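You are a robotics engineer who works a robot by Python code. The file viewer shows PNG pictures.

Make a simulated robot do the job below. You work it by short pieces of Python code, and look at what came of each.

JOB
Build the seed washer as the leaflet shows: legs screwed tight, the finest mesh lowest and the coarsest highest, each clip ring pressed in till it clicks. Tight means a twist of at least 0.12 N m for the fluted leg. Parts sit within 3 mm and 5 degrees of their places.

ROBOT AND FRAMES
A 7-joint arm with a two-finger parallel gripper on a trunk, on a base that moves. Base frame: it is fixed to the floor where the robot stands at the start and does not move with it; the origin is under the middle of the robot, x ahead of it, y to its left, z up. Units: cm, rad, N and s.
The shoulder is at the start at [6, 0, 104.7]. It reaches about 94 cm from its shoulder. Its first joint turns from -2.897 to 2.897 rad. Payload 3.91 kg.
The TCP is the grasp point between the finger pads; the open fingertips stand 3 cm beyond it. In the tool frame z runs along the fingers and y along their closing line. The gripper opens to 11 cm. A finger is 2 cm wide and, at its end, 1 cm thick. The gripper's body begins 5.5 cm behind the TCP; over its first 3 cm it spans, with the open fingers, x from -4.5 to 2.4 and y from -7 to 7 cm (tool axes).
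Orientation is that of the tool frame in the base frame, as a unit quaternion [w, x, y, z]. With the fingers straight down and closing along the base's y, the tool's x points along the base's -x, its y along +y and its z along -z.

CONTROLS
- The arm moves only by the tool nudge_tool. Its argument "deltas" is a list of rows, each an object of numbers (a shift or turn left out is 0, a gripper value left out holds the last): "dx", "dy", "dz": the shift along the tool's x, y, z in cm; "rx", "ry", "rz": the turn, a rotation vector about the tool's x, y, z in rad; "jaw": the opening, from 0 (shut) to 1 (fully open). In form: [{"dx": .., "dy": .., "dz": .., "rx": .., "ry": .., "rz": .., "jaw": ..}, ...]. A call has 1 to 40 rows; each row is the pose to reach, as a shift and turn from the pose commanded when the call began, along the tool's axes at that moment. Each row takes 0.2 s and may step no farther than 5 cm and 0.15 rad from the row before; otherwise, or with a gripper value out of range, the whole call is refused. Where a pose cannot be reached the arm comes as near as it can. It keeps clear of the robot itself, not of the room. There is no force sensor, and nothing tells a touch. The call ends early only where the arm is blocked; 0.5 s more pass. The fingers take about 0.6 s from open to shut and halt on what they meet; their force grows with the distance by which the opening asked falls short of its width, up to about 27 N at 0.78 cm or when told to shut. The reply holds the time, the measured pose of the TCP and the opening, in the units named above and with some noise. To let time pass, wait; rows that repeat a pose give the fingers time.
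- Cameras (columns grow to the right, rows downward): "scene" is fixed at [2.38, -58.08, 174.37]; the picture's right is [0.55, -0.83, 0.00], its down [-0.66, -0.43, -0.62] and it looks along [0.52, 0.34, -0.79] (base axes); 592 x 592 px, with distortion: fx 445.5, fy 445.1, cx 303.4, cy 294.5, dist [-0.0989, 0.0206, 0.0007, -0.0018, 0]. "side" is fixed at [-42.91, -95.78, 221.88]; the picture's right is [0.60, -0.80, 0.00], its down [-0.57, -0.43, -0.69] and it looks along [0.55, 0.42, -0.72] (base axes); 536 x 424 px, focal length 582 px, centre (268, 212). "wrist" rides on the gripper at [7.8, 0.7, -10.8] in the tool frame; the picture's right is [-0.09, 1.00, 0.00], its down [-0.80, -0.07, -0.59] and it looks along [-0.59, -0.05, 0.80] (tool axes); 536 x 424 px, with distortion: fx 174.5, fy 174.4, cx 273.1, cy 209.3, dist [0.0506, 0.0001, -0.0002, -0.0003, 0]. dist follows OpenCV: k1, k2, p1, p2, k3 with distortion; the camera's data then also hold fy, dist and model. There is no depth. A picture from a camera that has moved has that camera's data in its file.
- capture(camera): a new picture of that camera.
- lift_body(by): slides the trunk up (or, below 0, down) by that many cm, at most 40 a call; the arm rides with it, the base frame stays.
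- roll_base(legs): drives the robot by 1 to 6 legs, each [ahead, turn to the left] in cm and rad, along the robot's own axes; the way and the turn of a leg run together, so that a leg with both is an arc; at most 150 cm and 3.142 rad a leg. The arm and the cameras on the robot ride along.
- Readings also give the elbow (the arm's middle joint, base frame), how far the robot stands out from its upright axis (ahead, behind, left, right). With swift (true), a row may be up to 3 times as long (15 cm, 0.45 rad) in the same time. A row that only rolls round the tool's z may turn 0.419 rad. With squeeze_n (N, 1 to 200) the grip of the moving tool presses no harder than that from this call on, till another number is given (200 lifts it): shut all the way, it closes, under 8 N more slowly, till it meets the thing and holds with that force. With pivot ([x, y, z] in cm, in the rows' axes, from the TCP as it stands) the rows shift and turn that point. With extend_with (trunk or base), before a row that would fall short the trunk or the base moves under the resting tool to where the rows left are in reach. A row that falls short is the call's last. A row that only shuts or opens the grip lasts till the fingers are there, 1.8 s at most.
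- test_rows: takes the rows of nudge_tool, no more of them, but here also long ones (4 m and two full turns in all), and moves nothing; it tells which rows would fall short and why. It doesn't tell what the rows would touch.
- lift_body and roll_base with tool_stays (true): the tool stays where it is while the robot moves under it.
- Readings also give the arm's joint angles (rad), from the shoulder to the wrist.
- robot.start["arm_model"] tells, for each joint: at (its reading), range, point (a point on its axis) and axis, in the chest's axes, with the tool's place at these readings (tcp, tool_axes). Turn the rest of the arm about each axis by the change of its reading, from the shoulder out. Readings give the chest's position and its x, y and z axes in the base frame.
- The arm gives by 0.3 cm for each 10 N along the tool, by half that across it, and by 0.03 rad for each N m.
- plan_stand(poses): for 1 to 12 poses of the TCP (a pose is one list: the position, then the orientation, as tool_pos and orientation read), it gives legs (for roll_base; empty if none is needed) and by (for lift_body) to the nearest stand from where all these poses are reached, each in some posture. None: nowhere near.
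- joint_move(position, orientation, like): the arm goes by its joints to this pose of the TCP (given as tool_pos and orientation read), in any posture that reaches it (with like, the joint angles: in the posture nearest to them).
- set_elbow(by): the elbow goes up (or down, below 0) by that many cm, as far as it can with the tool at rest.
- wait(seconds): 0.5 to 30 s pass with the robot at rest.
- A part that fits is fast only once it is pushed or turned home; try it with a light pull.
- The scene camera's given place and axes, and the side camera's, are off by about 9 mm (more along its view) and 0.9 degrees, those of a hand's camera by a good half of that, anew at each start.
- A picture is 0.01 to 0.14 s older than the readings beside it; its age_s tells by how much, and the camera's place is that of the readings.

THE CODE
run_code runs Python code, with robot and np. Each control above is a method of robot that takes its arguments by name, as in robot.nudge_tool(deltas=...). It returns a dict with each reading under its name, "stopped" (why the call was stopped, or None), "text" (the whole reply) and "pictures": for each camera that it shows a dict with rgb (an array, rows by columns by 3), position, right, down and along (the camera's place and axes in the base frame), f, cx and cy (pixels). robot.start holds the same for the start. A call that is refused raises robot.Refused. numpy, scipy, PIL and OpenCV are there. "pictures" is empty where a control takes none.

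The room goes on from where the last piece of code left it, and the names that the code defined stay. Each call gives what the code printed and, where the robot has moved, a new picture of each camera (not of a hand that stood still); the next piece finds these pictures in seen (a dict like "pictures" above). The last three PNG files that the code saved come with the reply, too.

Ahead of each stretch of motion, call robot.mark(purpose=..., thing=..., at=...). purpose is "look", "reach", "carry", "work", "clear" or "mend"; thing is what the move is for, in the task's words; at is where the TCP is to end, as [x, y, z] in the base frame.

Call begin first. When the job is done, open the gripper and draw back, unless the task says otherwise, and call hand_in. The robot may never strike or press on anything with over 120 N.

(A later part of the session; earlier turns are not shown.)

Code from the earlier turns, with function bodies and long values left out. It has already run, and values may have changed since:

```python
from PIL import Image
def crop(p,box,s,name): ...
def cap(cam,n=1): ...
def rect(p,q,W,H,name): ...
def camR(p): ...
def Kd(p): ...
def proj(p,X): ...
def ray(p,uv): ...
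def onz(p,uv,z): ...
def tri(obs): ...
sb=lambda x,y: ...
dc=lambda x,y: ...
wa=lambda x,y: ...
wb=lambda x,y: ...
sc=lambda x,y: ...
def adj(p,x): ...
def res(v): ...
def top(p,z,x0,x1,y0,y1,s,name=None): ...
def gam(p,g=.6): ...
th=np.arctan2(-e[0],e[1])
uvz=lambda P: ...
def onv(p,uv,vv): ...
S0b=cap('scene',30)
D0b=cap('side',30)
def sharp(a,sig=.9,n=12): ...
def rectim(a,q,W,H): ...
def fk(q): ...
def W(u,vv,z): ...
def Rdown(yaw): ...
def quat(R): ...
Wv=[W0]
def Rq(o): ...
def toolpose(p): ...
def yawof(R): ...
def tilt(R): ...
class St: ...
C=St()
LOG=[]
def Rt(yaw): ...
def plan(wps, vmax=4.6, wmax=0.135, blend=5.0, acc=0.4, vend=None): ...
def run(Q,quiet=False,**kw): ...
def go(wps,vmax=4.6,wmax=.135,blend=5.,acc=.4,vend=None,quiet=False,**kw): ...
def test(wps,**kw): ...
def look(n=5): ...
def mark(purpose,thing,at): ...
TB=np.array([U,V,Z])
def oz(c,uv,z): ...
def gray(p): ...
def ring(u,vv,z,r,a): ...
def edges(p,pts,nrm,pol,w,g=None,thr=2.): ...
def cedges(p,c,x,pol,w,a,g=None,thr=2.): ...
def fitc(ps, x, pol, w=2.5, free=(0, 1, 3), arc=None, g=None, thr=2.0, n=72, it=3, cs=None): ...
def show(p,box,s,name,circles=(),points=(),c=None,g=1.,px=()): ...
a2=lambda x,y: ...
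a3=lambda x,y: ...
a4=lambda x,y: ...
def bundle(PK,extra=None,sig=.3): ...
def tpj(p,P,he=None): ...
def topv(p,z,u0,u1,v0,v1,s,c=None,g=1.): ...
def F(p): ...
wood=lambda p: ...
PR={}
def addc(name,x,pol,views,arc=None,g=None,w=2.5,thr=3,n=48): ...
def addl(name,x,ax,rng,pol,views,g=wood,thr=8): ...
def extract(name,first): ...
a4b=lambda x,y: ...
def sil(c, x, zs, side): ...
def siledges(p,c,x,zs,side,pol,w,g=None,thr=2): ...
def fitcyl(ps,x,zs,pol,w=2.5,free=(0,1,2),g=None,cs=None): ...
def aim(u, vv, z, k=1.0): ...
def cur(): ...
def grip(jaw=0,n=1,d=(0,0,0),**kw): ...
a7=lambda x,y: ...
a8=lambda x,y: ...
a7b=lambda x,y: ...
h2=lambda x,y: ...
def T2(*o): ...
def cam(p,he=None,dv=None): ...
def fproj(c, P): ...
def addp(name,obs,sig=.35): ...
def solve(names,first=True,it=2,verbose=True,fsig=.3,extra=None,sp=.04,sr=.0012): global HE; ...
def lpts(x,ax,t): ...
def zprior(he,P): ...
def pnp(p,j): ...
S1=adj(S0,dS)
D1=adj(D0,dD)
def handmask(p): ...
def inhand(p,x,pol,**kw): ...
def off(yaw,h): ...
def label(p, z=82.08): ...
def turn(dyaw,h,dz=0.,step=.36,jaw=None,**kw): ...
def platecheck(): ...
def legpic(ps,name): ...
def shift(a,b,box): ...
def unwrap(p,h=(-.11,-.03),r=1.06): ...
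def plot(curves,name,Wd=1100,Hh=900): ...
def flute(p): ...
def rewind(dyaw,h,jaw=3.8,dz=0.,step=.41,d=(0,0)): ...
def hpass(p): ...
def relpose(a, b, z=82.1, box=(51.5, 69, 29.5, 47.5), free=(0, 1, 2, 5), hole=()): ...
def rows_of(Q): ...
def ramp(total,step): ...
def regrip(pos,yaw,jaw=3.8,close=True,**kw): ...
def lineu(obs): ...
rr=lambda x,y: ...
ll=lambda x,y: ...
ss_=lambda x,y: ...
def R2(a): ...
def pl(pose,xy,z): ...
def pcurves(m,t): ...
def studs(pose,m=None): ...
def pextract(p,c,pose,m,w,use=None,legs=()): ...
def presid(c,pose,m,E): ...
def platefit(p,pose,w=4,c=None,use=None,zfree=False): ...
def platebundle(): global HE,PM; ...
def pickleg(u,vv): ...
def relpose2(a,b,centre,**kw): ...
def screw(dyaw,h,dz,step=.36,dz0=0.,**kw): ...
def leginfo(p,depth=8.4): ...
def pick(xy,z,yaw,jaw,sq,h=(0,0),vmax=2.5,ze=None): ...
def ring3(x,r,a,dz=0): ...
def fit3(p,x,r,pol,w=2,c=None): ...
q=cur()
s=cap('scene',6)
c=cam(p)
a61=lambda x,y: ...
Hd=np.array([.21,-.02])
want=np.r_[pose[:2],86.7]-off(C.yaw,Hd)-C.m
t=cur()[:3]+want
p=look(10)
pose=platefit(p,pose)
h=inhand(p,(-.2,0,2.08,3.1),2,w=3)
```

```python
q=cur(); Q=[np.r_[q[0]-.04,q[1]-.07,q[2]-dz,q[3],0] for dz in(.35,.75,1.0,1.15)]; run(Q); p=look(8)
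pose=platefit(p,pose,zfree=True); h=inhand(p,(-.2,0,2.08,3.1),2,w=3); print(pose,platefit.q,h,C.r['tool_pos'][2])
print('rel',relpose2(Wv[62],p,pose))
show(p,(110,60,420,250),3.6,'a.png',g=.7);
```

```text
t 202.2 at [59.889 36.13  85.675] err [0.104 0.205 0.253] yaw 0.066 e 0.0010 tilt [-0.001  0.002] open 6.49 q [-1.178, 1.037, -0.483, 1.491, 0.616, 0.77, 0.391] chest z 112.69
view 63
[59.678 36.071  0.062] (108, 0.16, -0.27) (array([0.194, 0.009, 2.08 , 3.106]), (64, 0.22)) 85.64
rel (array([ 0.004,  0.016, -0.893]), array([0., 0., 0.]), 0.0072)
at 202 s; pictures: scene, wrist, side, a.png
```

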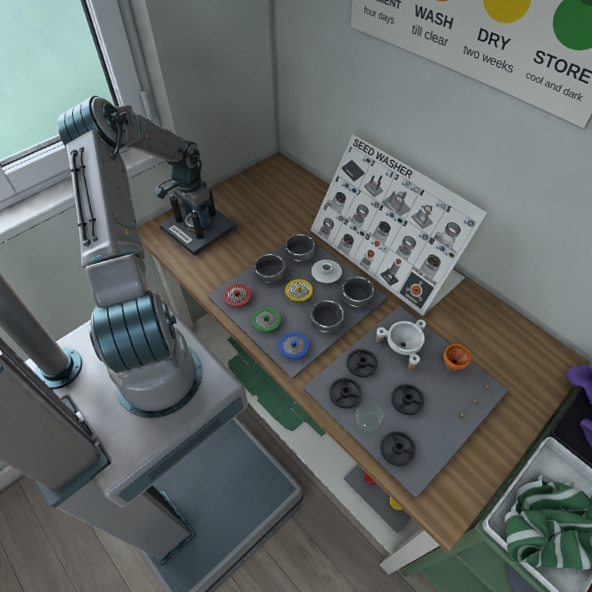

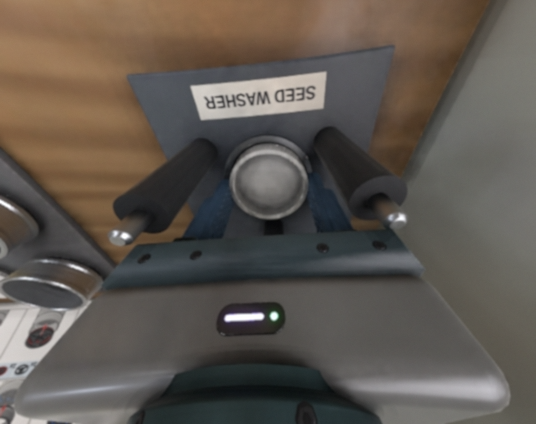

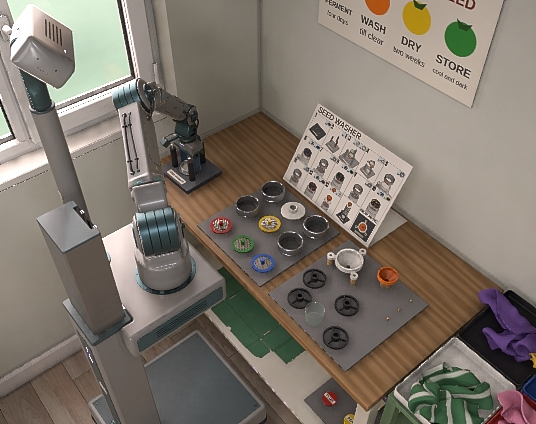

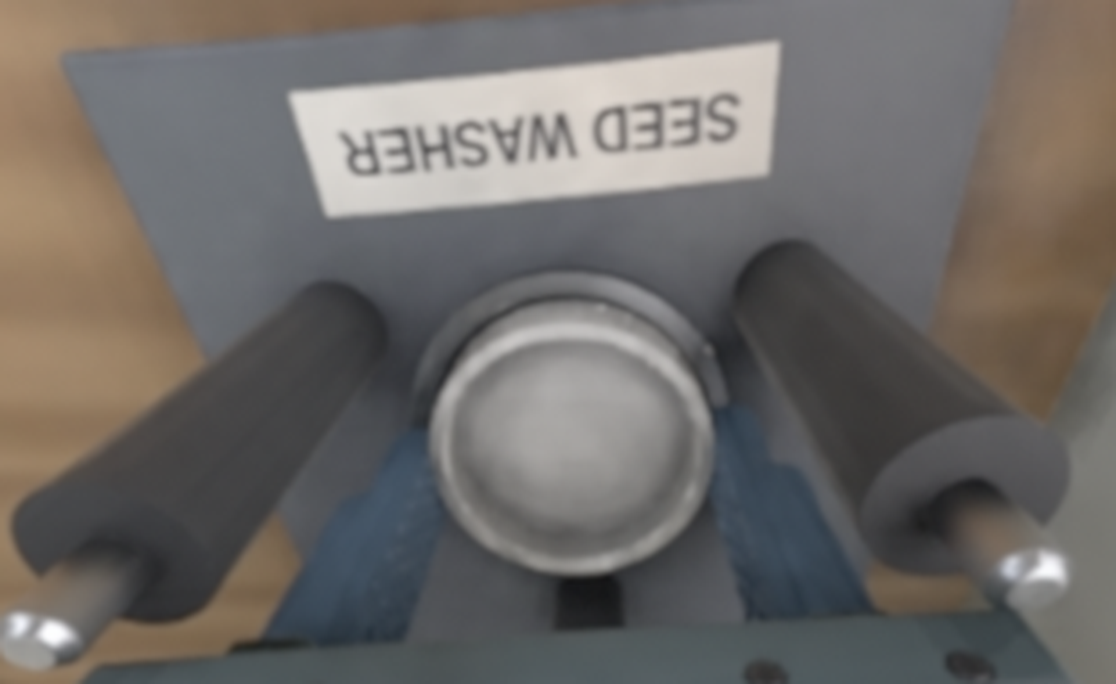

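```python
cs=[(51.2,-39.5,80.55,2.6),(51.2,-39.5,85.5,2.6)]
a=show(Wv[57],(375,75,535,195),4,'a.png',cs,g=.8); b=show(Wv[3],(285,40,365,120),6,'a.png',cs,g=.8)
c_=show(Wv[2],(240,160,285,200),12,'a.png',cs,g=.8); d_=show(S0b,(345,395,395,440),480/45,'a.png',cs,c=S1,g=.8)
w=max(a.shape[1]+b.shape[1],c_.shape[1]+d_.shape[1]); pad=lambda im:np.pad(im,((0,0),(0,w-im.shape[1]),(0,0)))
Image.fromarray(np.vstack([pad(np.hstack([a,b])),pad(np.hstack([c_[:479],d_[:479]]))])).save('a.png')
```

```text
at 202 s; pictures: a.png
```

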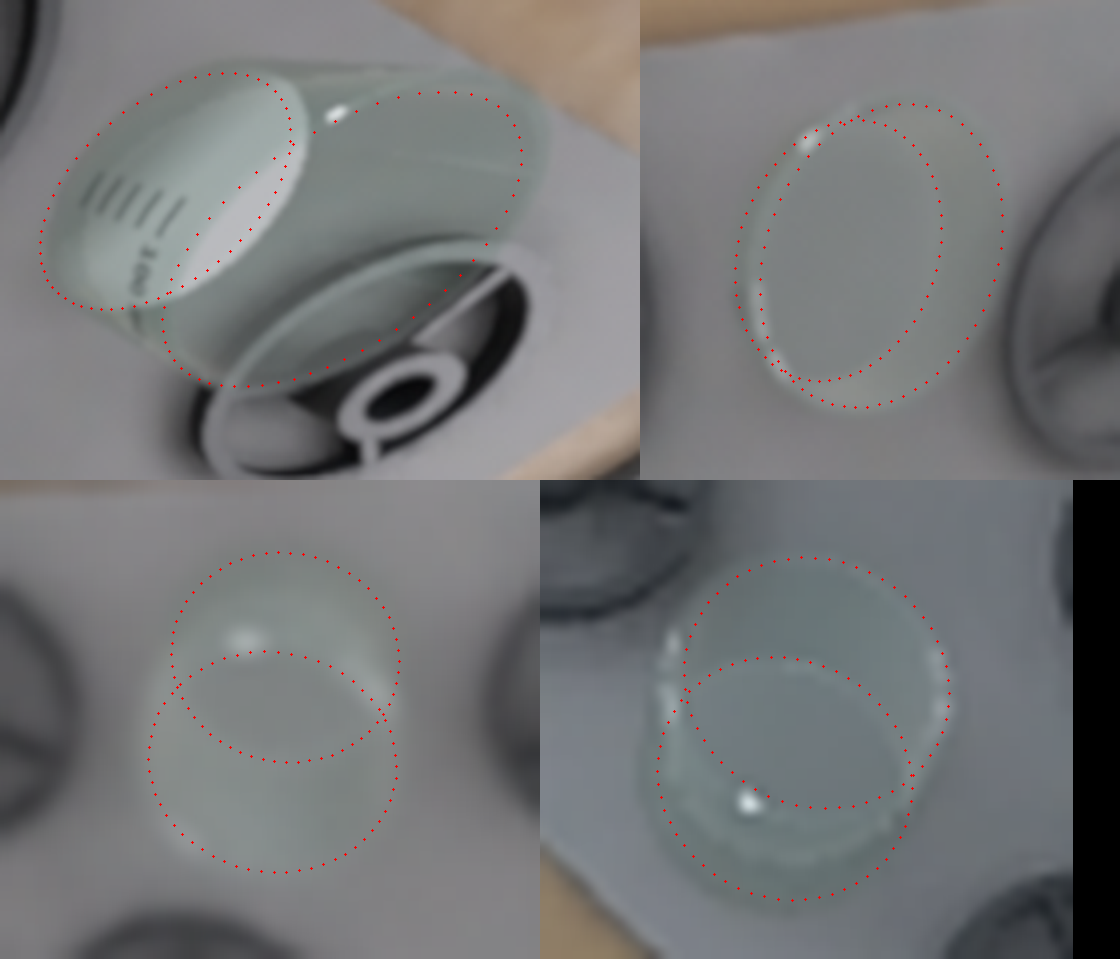

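```python
def release(jaw,dz=0.):
    e=cur(); e[4]=jaw; e[2]+=dz; run([e],quiet=True)
q=cur(); mark('clear','dish',(q[0],q[1],98)); release(7.4,.15)
p=look(6); print('dish',fitc(p,(*pose[:2],83.55,3.1),2,w=3),fitc.q,'plate',platefit(p,pose))
mark('reach','beaker',(51.15,-39.45,86.5))
go([(q[0],q[1],99.5),(55,10,99.5,0),(51.2,-37,96,0,7.6),(51.2,-39.45,91.5,0,7.6)],blend=[3.5,10,4]); p=look(12)
green=lambda p:(2*F(p)[...,1]-F(p)[...,0]-F(p)[...,2])*4
print('top',fitc(p,(51.15,-39.45,85.55,2.7),-1,g=green,arc=(0,80),w=4),fitc.q,'foot',fitc(p,(51.15,-39.45,80.55,2.7),-1,g=green,arc=(100,180),w=4),fitc.q)
show(p,(200,95,340,235),7,'a.png',[(51.15,-39.45,85.55,2.7),(51.15,-39.45,80.55,2.7)],g=.9);
```

```text
view 64
dish [59.594 36.115 83.55   3.17 ] (69, 0.18) plate [59.676 36.02   0.063]
t 207.9 at [ 51.424 -39.448  91.488] err [ 0.224  0.002 -0.012] yaw 0.000 e 0.0025 tilt [-0.002  0.001] open 7.59 q [0.368, 0.663, -0.548, 2.133, 0.688, 0.527, -1.426] chest z 112.76
view 65
top [ 51.137 -39.4    85.55    2.86 ] (32, 0.21) foot [ 51.394 -39.475  80.55    2.886] (32, 0.31)
at 208 s; pictures: scene, wrist, side, a.png
```

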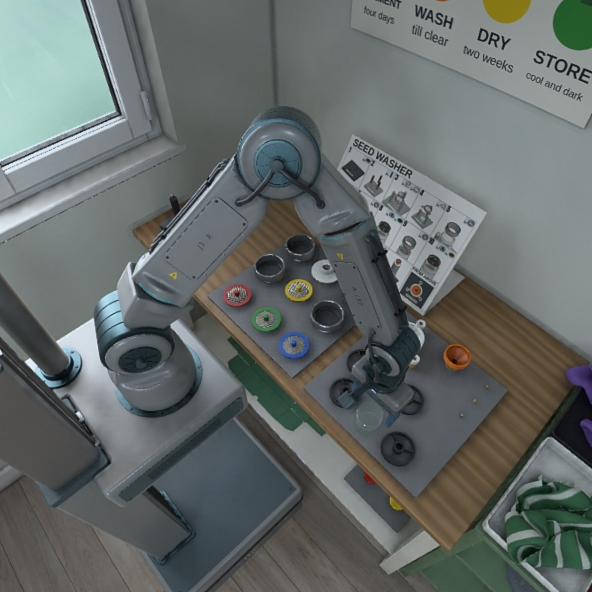

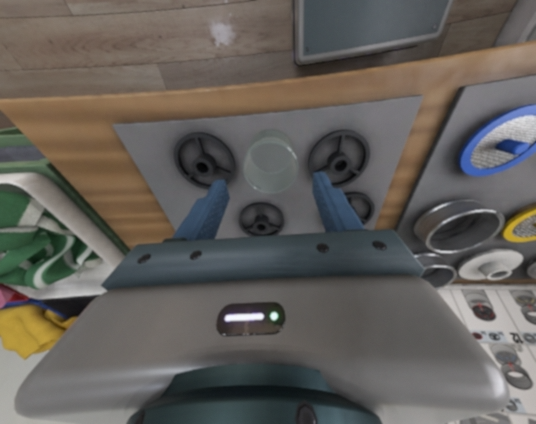

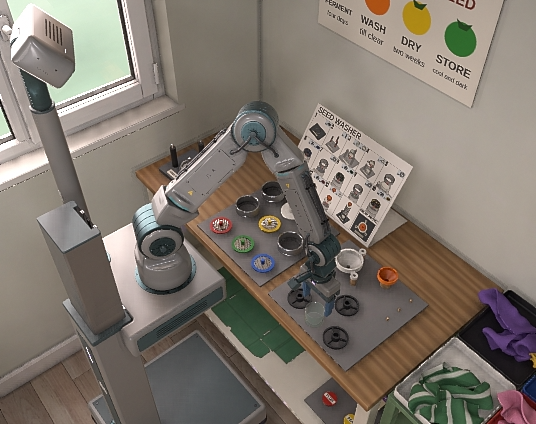

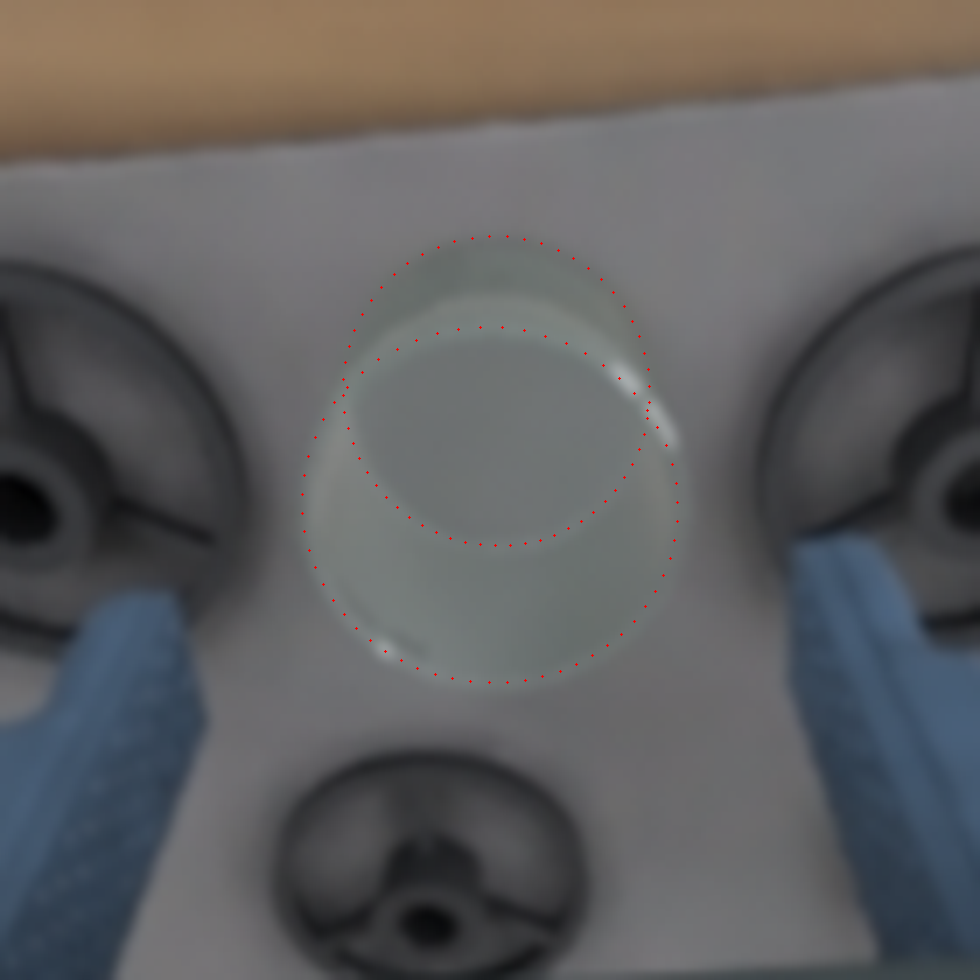

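```python
def pick(xy,z,yaw,jaw,sq,h=(0,0),vmax=2.5):
    t=np.r_[xy[0],xy[1],z]-off(yaw,h)-C.err
    q=cur(); go([(t[0],t[1],t[2]+.6*(q[2]-t[2]),yaw,jaw),(*t,yaw,jaw)],blend=1.2,vmax=vmax,quiet=True)
    grip(0,squeeze_n=sq); return look(10)
p=pick((51.27,-39.43),86.5,0,7,12)
ro=C.r['opening']/2+.05
print('top',inhand(p,(0,0,.95,ro),-1,g=green,arc=(0,70),w=3,free=(0,1)),'foot',inhand(p,(0,0,5.95,ro),-1,g=green,arc=(110,180),w=3,free=(0,1)))
show(p,(200,115,340,245),7,'a.png',[(*C.m[:2],85.55,ro),(*C.m[:2],80.55,ro)],g=.9);
```

```text
t 210.4 at [ 51.278 -39.246  86.421] err [ 0.232  0.186 -0.091] yaw 0.000 e -0.0008 tilt [-0.004 -0.001] open 5.51 q [0.466, 0.761, -0.424, 2.126, 0.771, 0.417, -1.503] chest z 112.76
view 66
top (array([ 0.114, -0.024,  0.95 ,  2.805]), (26, 0.13)) foot (array([-0.023, -0.079,  5.95 ,  2.805]), (28, 0.27))
at 210 s; pictures: scene, wrist, side, a.png
```

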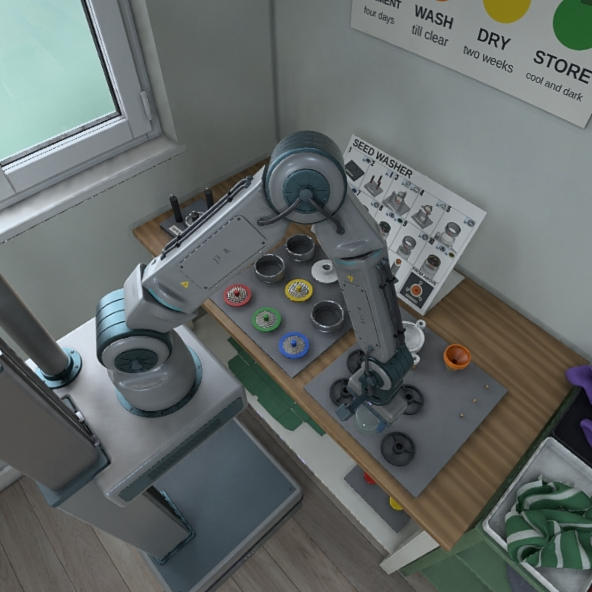

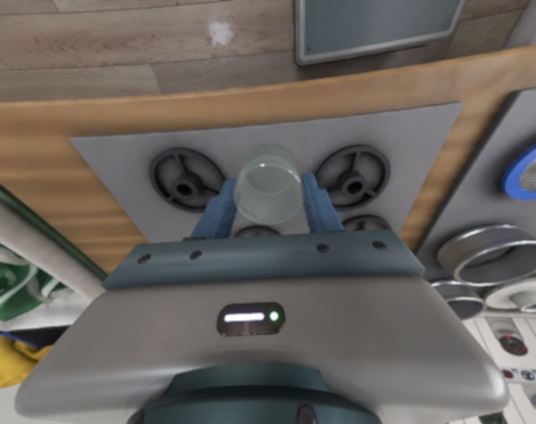

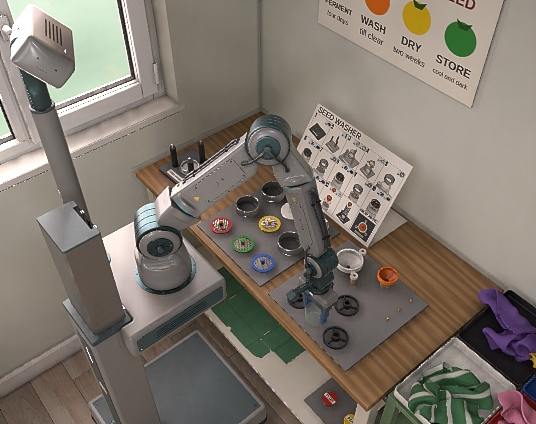

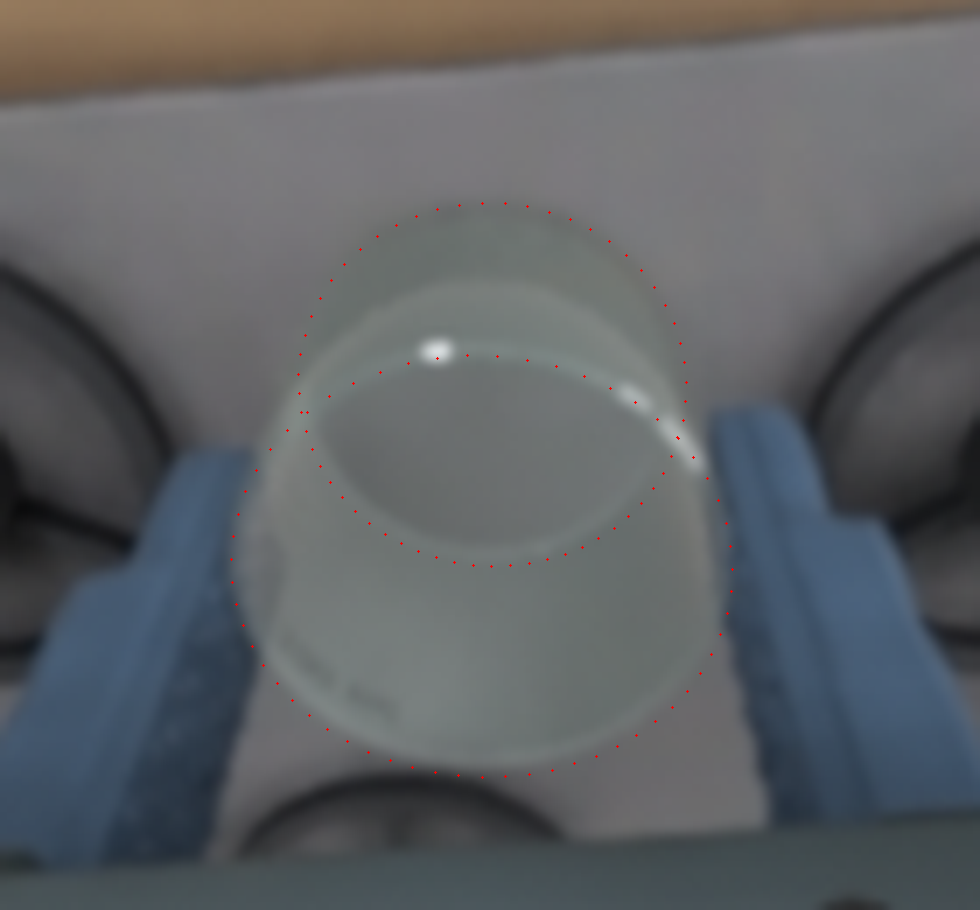

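```python
CC=np.array([59.585,35.91])
mark('carry','beaker',(*CC,88)); q=cur()
go([(q[0],q[1],96),(57,8,101.5,.04),(*CC,101.5,.066),(*CC,90.4)],blend=[5,10,2.5]); p=look(12)
pose=platefit(p,pose); print(pose,platefit.q)
d=fitc(p,(*pose[:2],83.55,3.12),2,w=2.5,arc=(85,180),free=(0,1)); print('dish',d,fitc.q)
d64=fitc(Wv[64],(59.6,36.1,83.55,3.12),2,w=2.5,arc=(85,180),free=(0,1)); print('same in 64',d64,[fitc(Wv[64],(59.6,36.1,z,3.12),2,w=2.5) for z in(83.4,83.7,83.9)],uvz(Wv[64]['tp']))
show(p,(190,100,350,245),6.5,'a.png',[(*C.m[:2],C.m[2]-5.95,2.8),d],g=.8);
```

```text
t 215.5 at [59.93  35.94  90.366] err [ 0.345  0.03  -0.034] yaw 0.066 e -0.0034 tilt [-0.003  0.005] open 5.5 q [-1.201, 0.949, -0.517, 1.518, 0.583, 0.829, 0.408] chest z 112.76
view 67
[59.827 36.051  0.06 ] (118, 0.24, -0.0)
dish [59.797 36.105 83.55   3.12 ] (38, 0.18)
same in 64 [59.627 36.015 83.55   3.12 ] [array([59.68 , 36.108, 83.4  ,  3.208]), array([59.508, 36.122, 83.7  ,  3.133]), array([59.393, 36.132, 83.9  ,  3.083])] [59.94  36.091 85.668]
at 215 s; pictures: scene, wrist, side, a.png
```

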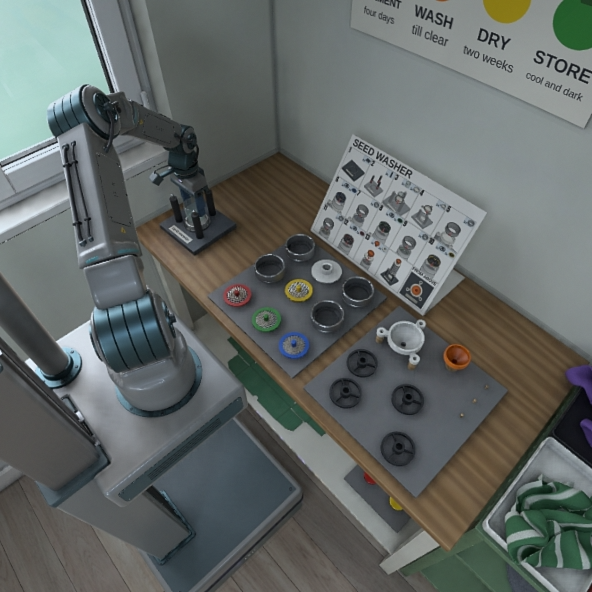

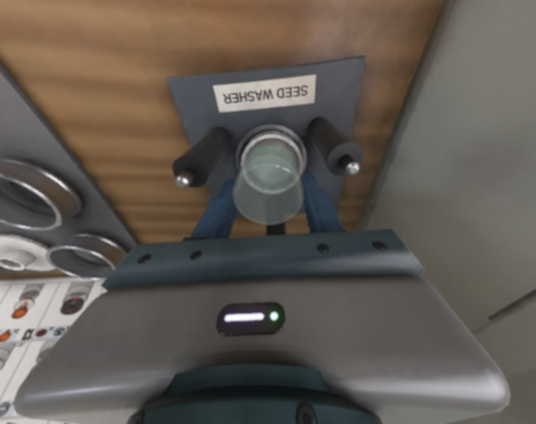

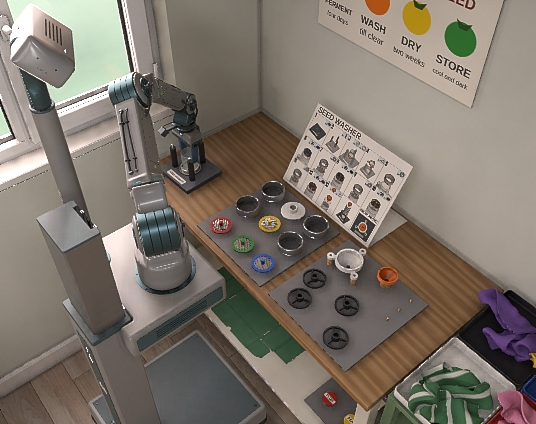

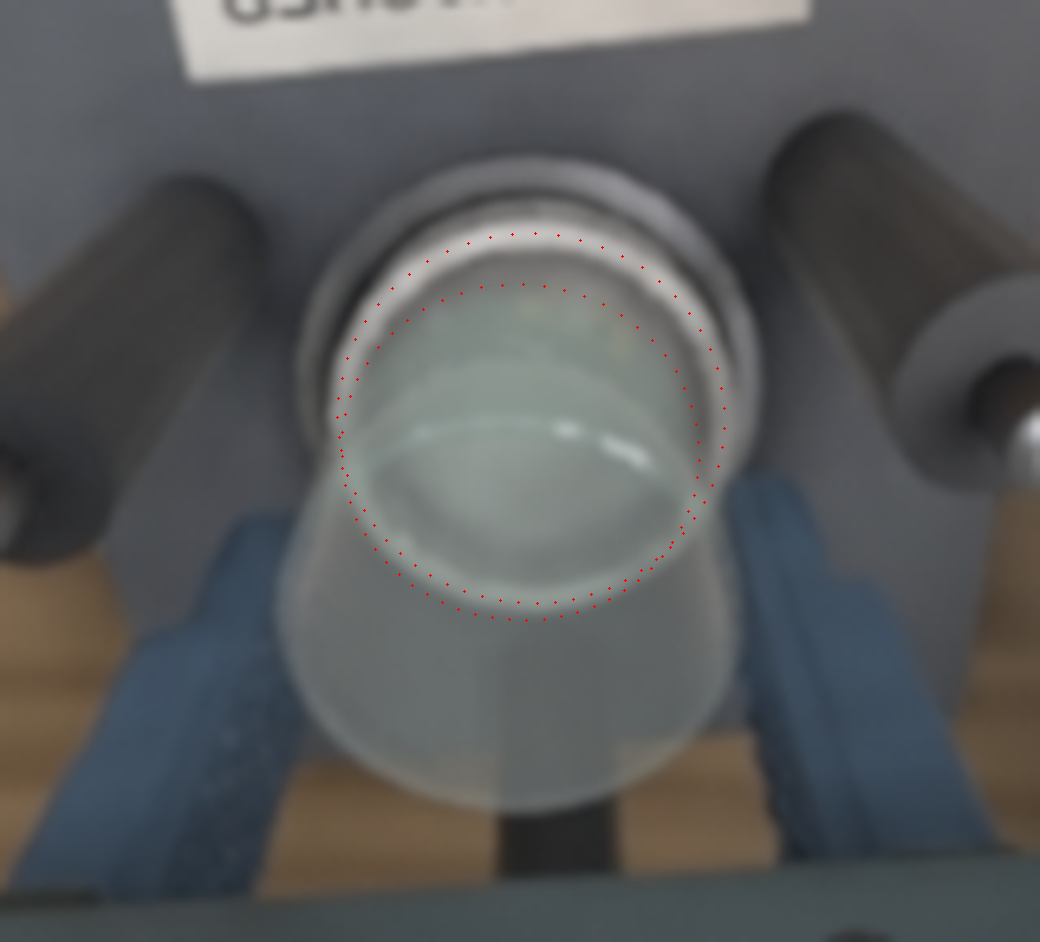

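```python
q=cur(); Q=[np.r_[q[0]-.13,q[1]+.18,q[2]-dz,q[3],0] for dz in(.15,.45,1.0,1.6,2.1,2.45)]; run(Q); p=look(10)
print('rel',relpose2(Wv[67],p,pose),C.r['tool_pos'][2]); pose=platefit(p,pose)
show(p,(190,100,350,245),6.5,'a.png',g=.8);
```

```text
t 217.0 at [59.646 36.194 88.042] err [0.191 0.104 0.092] yaw 0.066 e -0.0018 tilt [-0.002  0.002] open 5.5 q [-1.192, 0.991, -0.496, 1.504, 0.595, 0.798, 0.408] chest z 112.76
view 68
rel (array([-0.135,  0.362, -2.286]), array([ 0.,  0., -0.]), 0.0099) 87.92
at 217 s; pictures: scene, wrist, side, a.png
```

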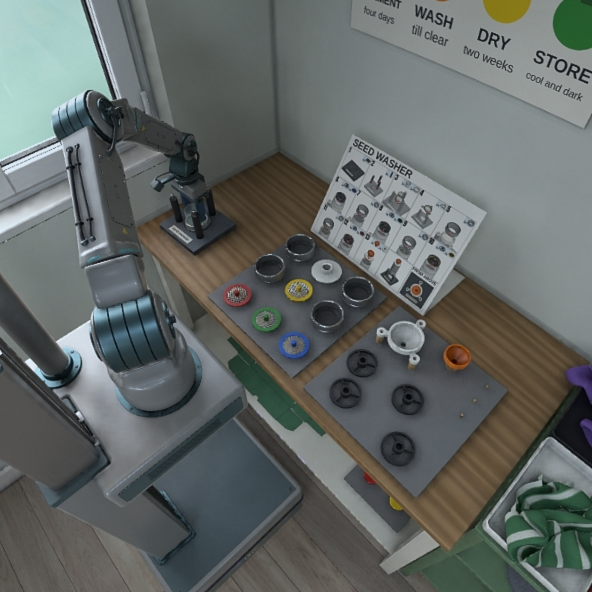

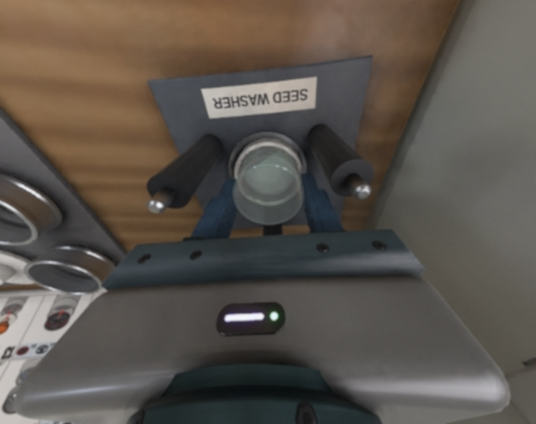

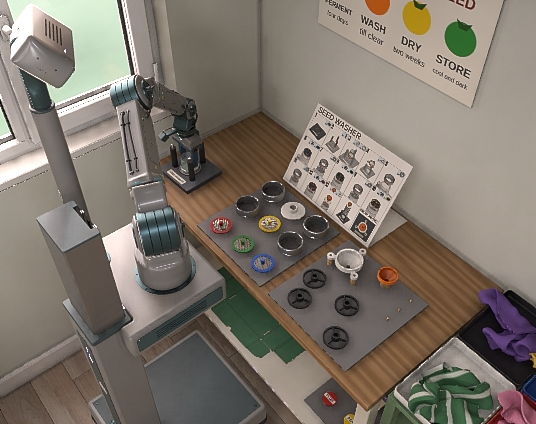

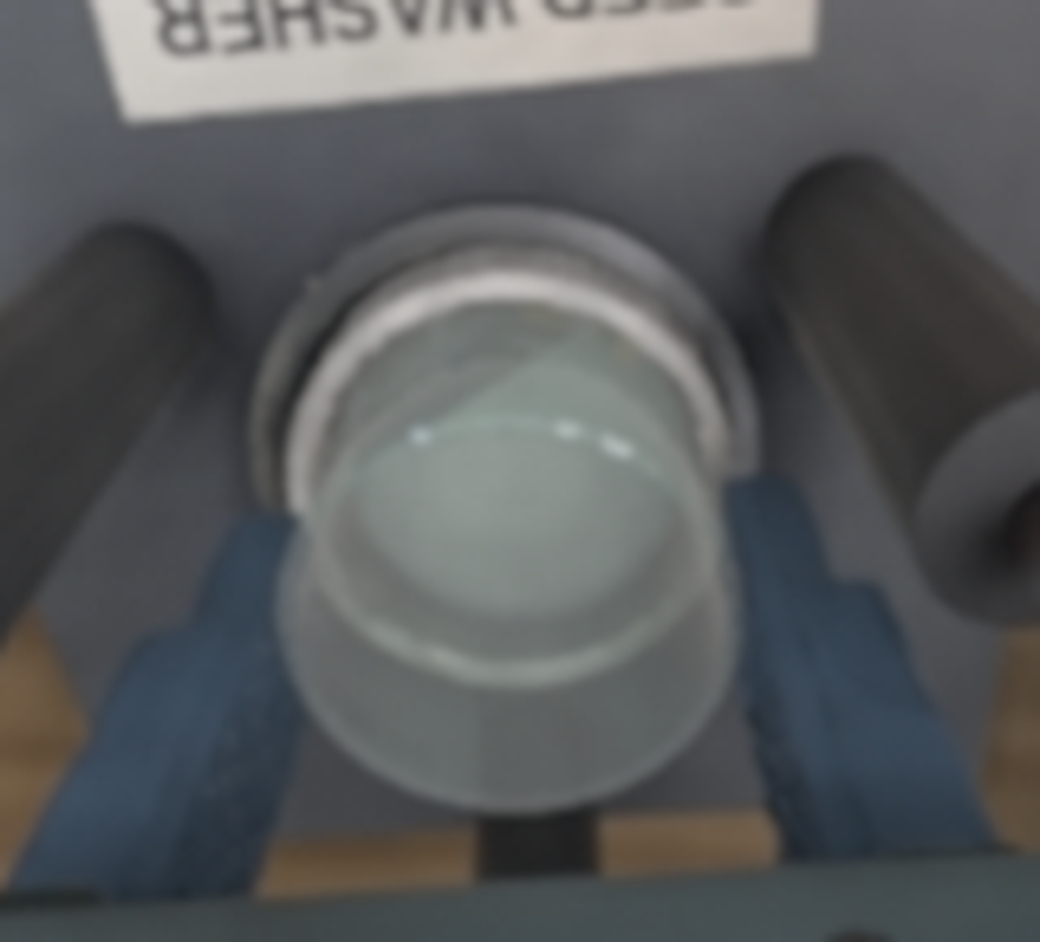

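```python
def centres(p):
    ps=platefit(p,pose); S_=studs(ps)
    fe=np.array([fitc(p,(*S_[k],1.06),1,free=(0,1),arc=(100,180))[:2]-S_[k][:2] for k in(1,3)])
    print('plate',ps,'feet off',fe.ravel(),'ring',fitc(p,(*ps[:2],82.3,3.95),-1,arc=(100,180),w=2),'dish',fitc(p,(*ps[:2],83.6,3.12),2,w=2.5,arc=(95,180),free=(0,1)),'beaker',fitc(p,(*ps[:2],87.1,2.8),-1,w=2.5,arc=(0,55),free=(0,1)),'tool',uvz(p['tp']))
centres(Wv[67]); centres(p)
```

```text
Traceback (most recent call last):
  File "code89", line 5, in <module>
    centres(Wv[67]); centres(p)
    ~~~~~~~^^^^^^^^
  File "code89", line 4, in centres
    print('plate',ps,'feet off',fe.ravel(),'ring',fitc(p,(*ps[:2],82.3,3.95),-1,arc=(100,180),w=2),'dish',fitc(p,(*ps[:2],83.6,3.12),2,w=2.5,arc=(95,180),free=(0,1)),'beaker',fitc(p,(*ps[:2],87.1,2.8),-1,w=2.5,arc=(0,55),free=(0,1)),'tool',uvz(p['tp']))
                                                                                                                                                                               ~~~~^^^^^^^^^^^^^^^^^^^^^^^^^^^^^^^^^^^^^^^^^^^^^^^^^^^^^
  File "code17", line 52, in fitc
    s=least_squares(f,x[free],loss='cauchy',f_scale=.3); x[free]=s.x
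  File "code17", line 51, in f
    return np.concatenate([np.sum((pj(c,ring(*xx,a))-e)*N,1) for c,(a,e,N) in zip(cs,E) if len(a)])
           ~~~~~~~~~~~~~~^^^^^^^^^^^^^^^^^^^^^^^^^^^^^^^^^^^^^^^^^^^^^^^^^^^^^^^^^^^^^^^^^^^^^^^^^^
ValueError: need at least one array to concatenate
at 217 s; pictures: none, as the robot has not moved
```

```python
def centres(p):
    ps=platefit(p,pose); S_=studs(ps)
    fe=np.array([fitc(p,(*S_[k],1.06),1,free=(0,1),arc=(100,180))[:2]-S_[k][:2] for k in(1,3)])
    print('plate',ps,'feet off',fe.ravel(),'ring',fitc(p,(*ps[:2],82.1,3.95),-1,arc=(100,180),w=2),'dish',fitc(p,(*ps[:2],83.6,3.12),2,w=2.5,arc=(95,180),free=(0,1)),'tool',uvz(p['tp']),tilt(p['tR']))
centres(Wv[64]); centres(Wv[67]); centres(p)
```

```text
plate [59.634 36.031  0.065] feet off [-0.034  0.014 -0.011 -0.026] ring [59.793 36.022 82.1    3.981] dish [59.61  36.019 83.6    3.12 ] tool [59.94  36.091 85.668] [-0. -0.]
plate [59.827 36.051  0.06 ] feet off [-0.039  0.028 -0.04  -0.017] ring [59.967 36.053 82.1    3.996] dish [59.785 36.115 83.6    3.12 ] tool [59.93  35.94  90.366] [-0.003  0.005]
plate [59.659 35.957  0.062] feet off [-0.029  0.017 -0.022 -0.019] ring [59.797 35.947 82.1    3.976] dish [59.542 36.048 83.6    3.12 ] tool [59.646 36.194 88.042] [-0.002  0.002]
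at 217 s; pictures: none, as the robot has not moved
```

```python
q=cur(); e=q.copy(); e[:3]+=[.04,-.17,.1]; run([e,e]); p=look(6); centres(p)
mark('clear','beaker',(*e[:2],98)); release(6.6)
# the bowl, from the views already taken
for i in(4,5,29,41,30): Wv[i]['dv']=np.zeros(6)
vs=[Wv[i] for i in(4,5,29,41)]
E={k:fitc(vs if k!='ear1' else [Wv[3],Wv[4],Wv[29]],PR[k]['x'],1,free=(0,1,2,3),n=24,w=3) for k in('ear1','ear2','ear3')}; print(E)
bc=np.mean([E[k][:2] for k in E],0); print(bc,[np.linalg.norm(E[k][:2]-bc) for k in E],[np.degrees(np.arctan2(*(E[k][:2]-bc)[::-1])) for k in E])
x=fitc([Wv[4],Wv[5],Wv[29]],(*bc,85.2,3.7),2,free=(0,1,2,3),w=4); print('rim',x,fitc.q)
a=show(Wv[29],(380,70,536,200),5,'a.png',[x]+list(E.values()),g=1); b=show(D0b,(320,240,375,290),13,'a.png',[x]+list(E.values()),c=D1)
Image.fromarray(np.hstack([a,b])).save('a.png')
crop(Wv[41],(390,0,536,165),6,'b.png');
```

```text
t 217.6 at [59.798 36.09  88.215] err [0.303 0.17  0.165] yaw 0.066 e -0.0008 tilt [-0.002  0.005] open 5.5 q [-1.19, 0.986, -0.494, 1.511, 0.595, 0.794, 0.405] chest z 112.76
view 69
plate [59.835 36.018  0.065] feet off [-0.035 -0.011 -0.015  0.004] ring [60.011 36.003 82.1    4.009] dish [59.692 36.095 83.6    3.12 ] tool [59.798 36.09  88.215] [-0.002  0.005]
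{'ear1': array([ 68.875, -27.303,  84.593,   0.427]), 'ear2': array([ 77.567, -32.464,  84.659,   0.403]), 'ear3': array([ 68.932, -37.385,  84.619,   0.416])}
[ 71.791 -32.384] [np.float64(5.858222443158645), np.float64(5.775917422201663), np.float64(5.7603919998285225)] [np.float64(119.85550359537004), np.float64(-0.7931054489313433), np.float64(-119.75750767368308)]
rim [ 72.042 -32.309  85.125   3.978] (199, 0.38)
at 218 s; pictures: scene, wrist, side, a.png, b.png
```

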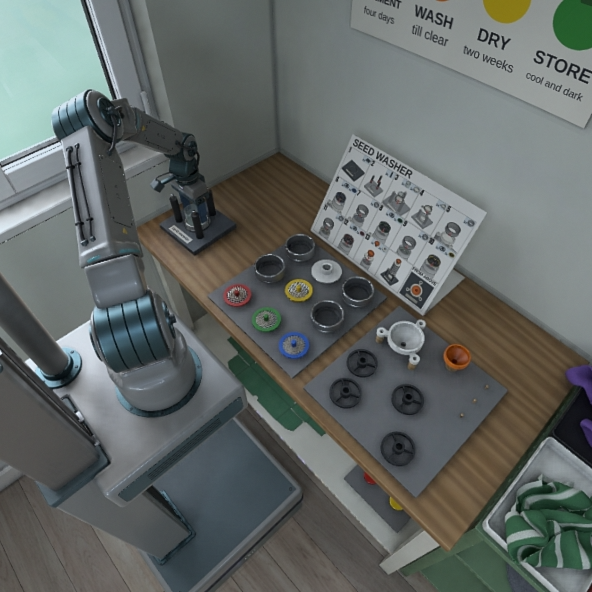

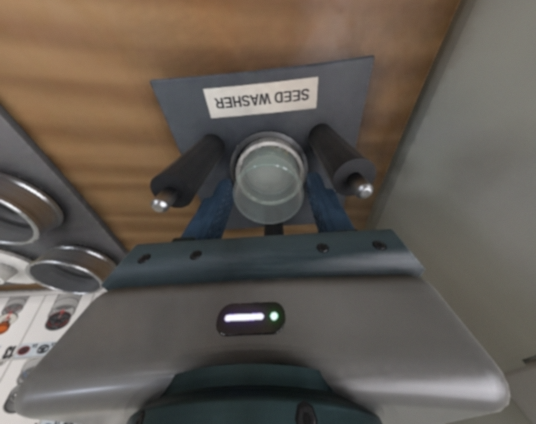

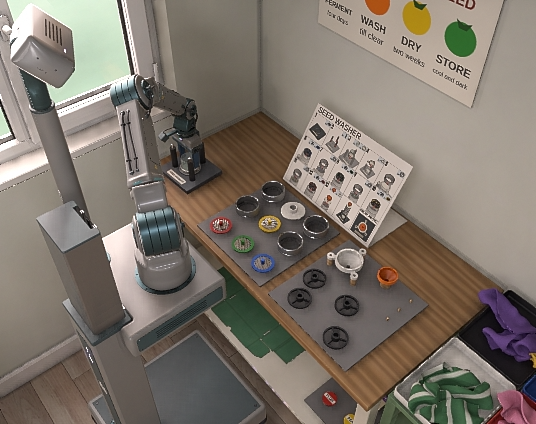

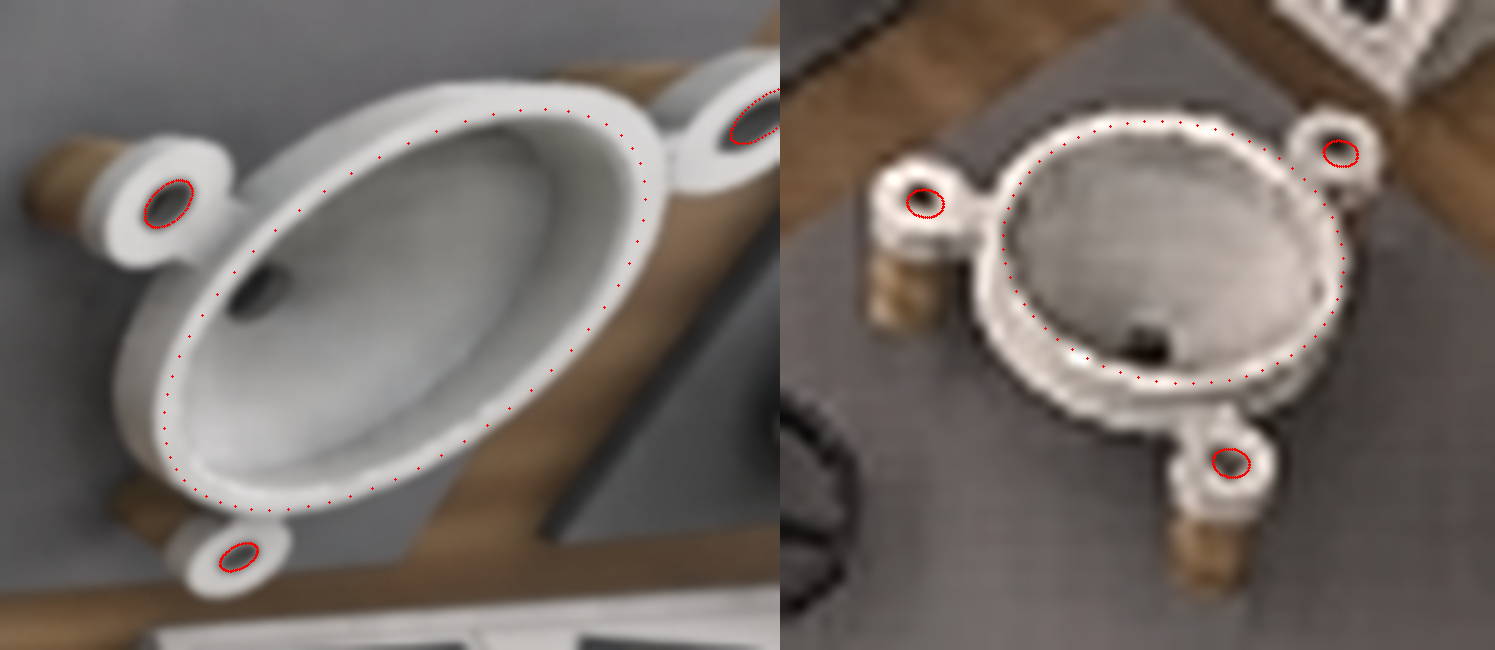

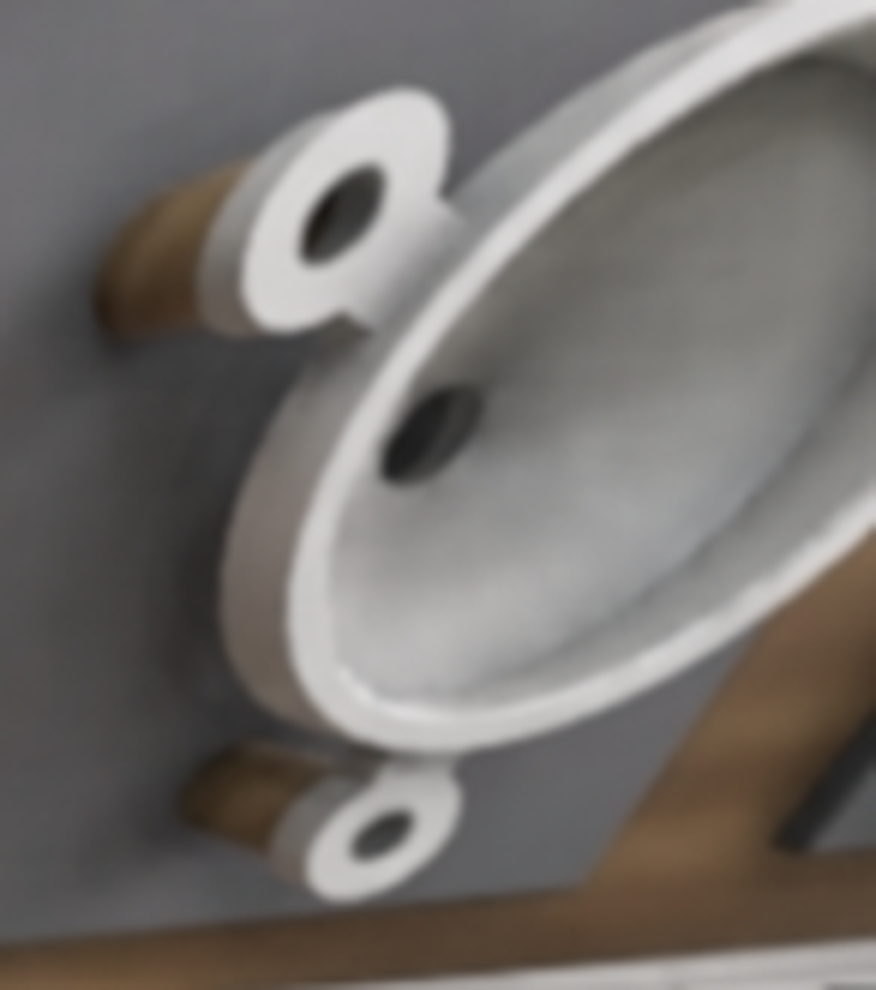

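```python
q=cur(); mark('reach','hopper with three ears',(71.8,-32.4,86.4))
go([(q[0],q[1],99.5,None,6.6),(66,5,99,0,9.8),(71.7,-30,96,0,9.8),(71.7,-32.4,91.5,0,9.8)],blend=[3.5,10,4]); p=look(12)
def ears(p,bc,rot,z,ks=(1,2,3),w=3):
    out={}
    for k,a in((1,-2*np.pi/3),(2,0),(3,2*np.pi/3)):
        if k not in ks: continue
        x0=np.r_[bc[0]+5.8*np.cos(a+rot),bc[1]+5.8*np.sin(a+rot),z,.42]
        try:
            x=fitc(p,x0,1,free=(0,1,3),n=32,w=w); out[k]=(x,fitc.q)
        except Exception as e: pass
    return out
E=ears(p,(71.8,-32.4),0,84.62); print(E)
for z in(85.1,85.3,85.5): print(fitc(p,(71.8,-32.4,z,4.15),-1,arc=(0,85),w=3),fitc(p,(71.8,-32.4,z,3.75),1,arc=(95,180),w=3))
show(p,(180,100,370,245),6,'a.png',[e[0] for e in E.values()]+[(71.8,-32.4,85.3,4.15)],g=1);
```

```text
t 222.7 at [ 72.051 -32.335  91.53 ] err [0.351 0.065 0.03 ] yaw 0.000 e -0.0008 tilt [-0.001  0.003] open 9.76 q [0.073, 0.869, -0.548, 1.669, 0.602, 0.782, -0.892] chest z 112.71
view 70
{1: (array([ 69.052, -37.235,  84.62 ,   0.438]), (32, 0.06)), 2: (array([ 77.748, -32.249,  84.62 ,   0.409]), (32, 0.06)), 3: (array([ 69.073, -27.172,  84.62 ,   0.425]), (32, 0.07))}
[ 72.017 -32.235  85.1     4.258] [ 71.942 -32.198  85.1     3.673]
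[ 71.928 -32.223  85.3     4.208] [ 71.855 -32.186  85.3     3.63 ]
[ 71.84  -32.211  85.5     4.159] [ 71.767 -32.175  85.5     3.587]
at 223 s; pictures: scene, wrist, side, a.png
```

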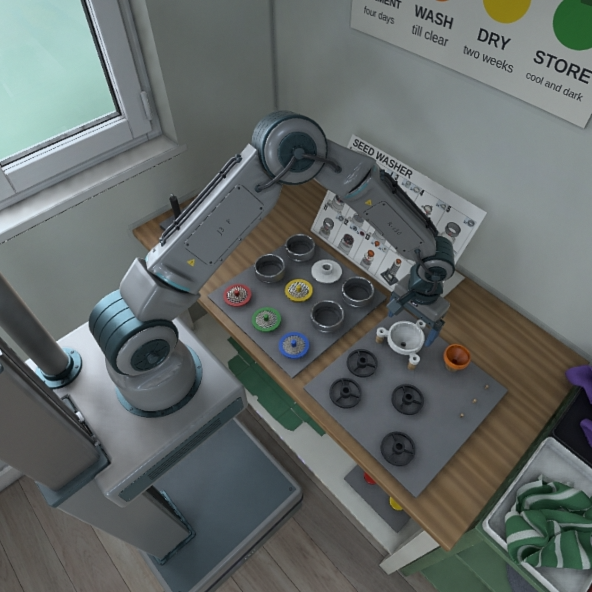

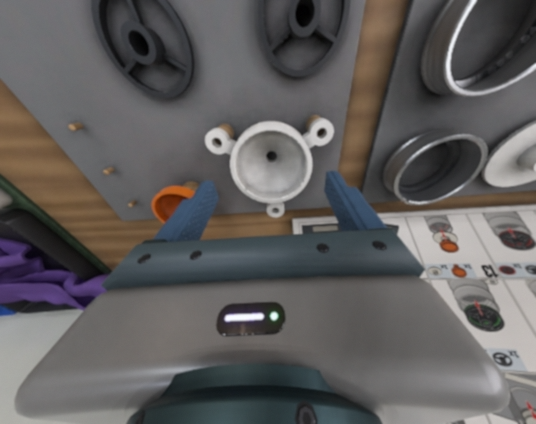

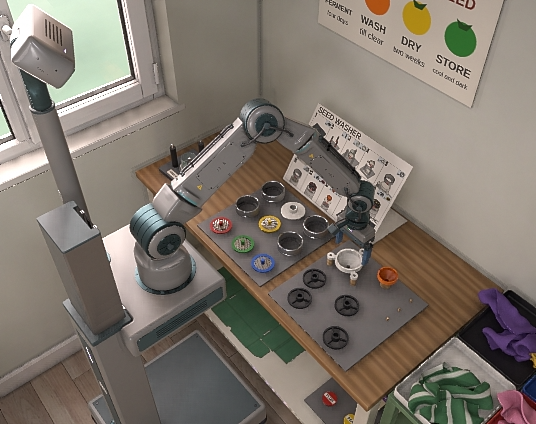

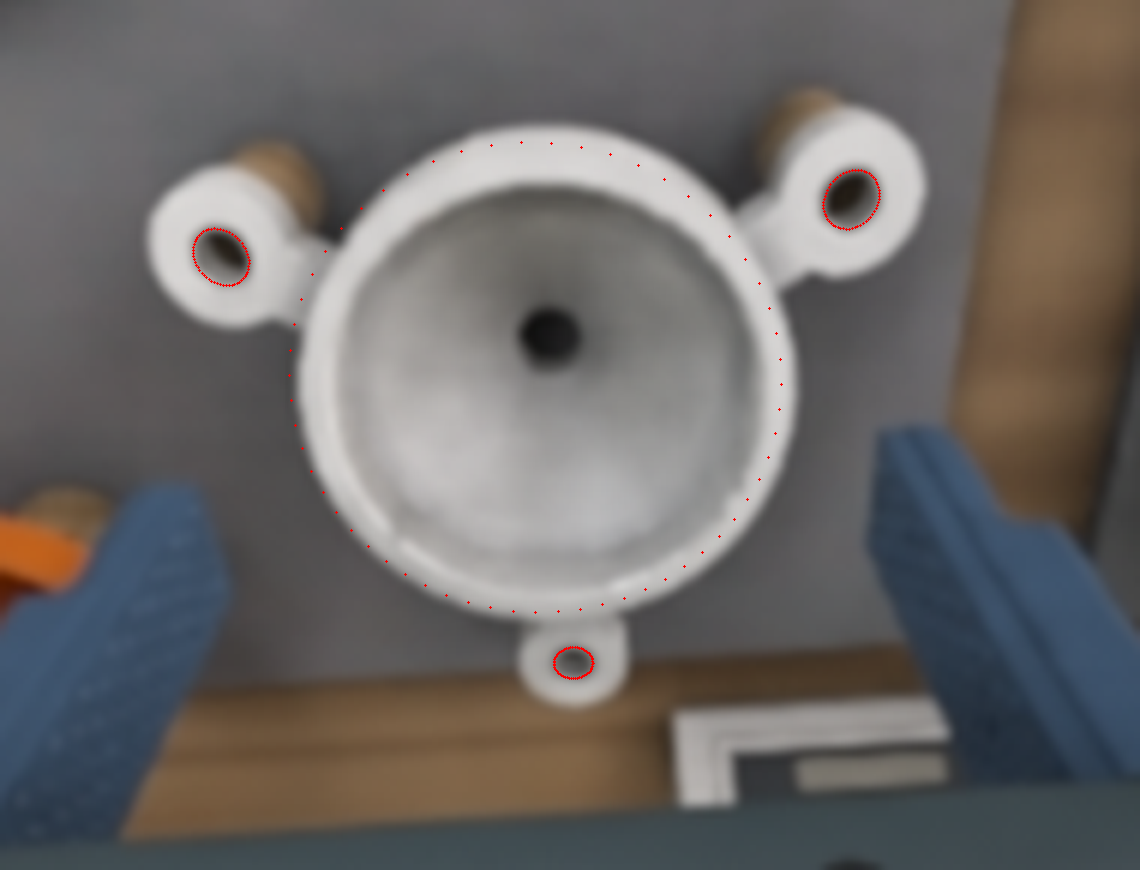

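```python
p=pick((71.96,-32.22),86.4,0,9.6,20)
def earsin(p,depth):
    tp=uvz(p['tp']); E=ears(p,tp[:2],yawof(p['tR'])-th,tp[2]-depth,(1,3),w=4); return E,{k:(p['tR'].T@((E[k][0][:3]-tp)@TB)).round(3) for k in E}
E,T=earsin(p,C.m[2]-84.62); print(T,np.linalg.norm(T[1]-T[3]))
show(p,(170,110,380,245),5.5,'a.png',[e[0] for e in E.values()],g=1);
```

```text
t 224.9 at [ 71.749 -32.153  86.225] err [ 0.14   0.132 -0.145] yaw 0.000 e 0.0000 tilt [-0.002  0.004] open 8.3 q [0.113, 0.951, -0.483, 1.667, 0.642, 0.691, -0.922] chest z 112.71
view 71
Traceback (most recent call last):
  File "code93", line 4, in <module>
    E,T=earsin(p,C.m[2]-84.62); print(T,np.linalg.norm(T[1]-T[3]))
        ~~~~~~^^^^^^^^^^^^^^^^
  File "code93", line 3, in earsin
    tp=uvz(p['tp']); E=ears(p,tp[:2],yawof(p['tR'])-th,tp[2]-depth,(1,3),w=4); return E,{k:(p['tR'].T@((E[k][0][:3]-tp)@TB)).round(3) for k in E}
           ~^^^^^^
KeyError: 'tp'
at 225 s; pictures: scene, wrist, side
```

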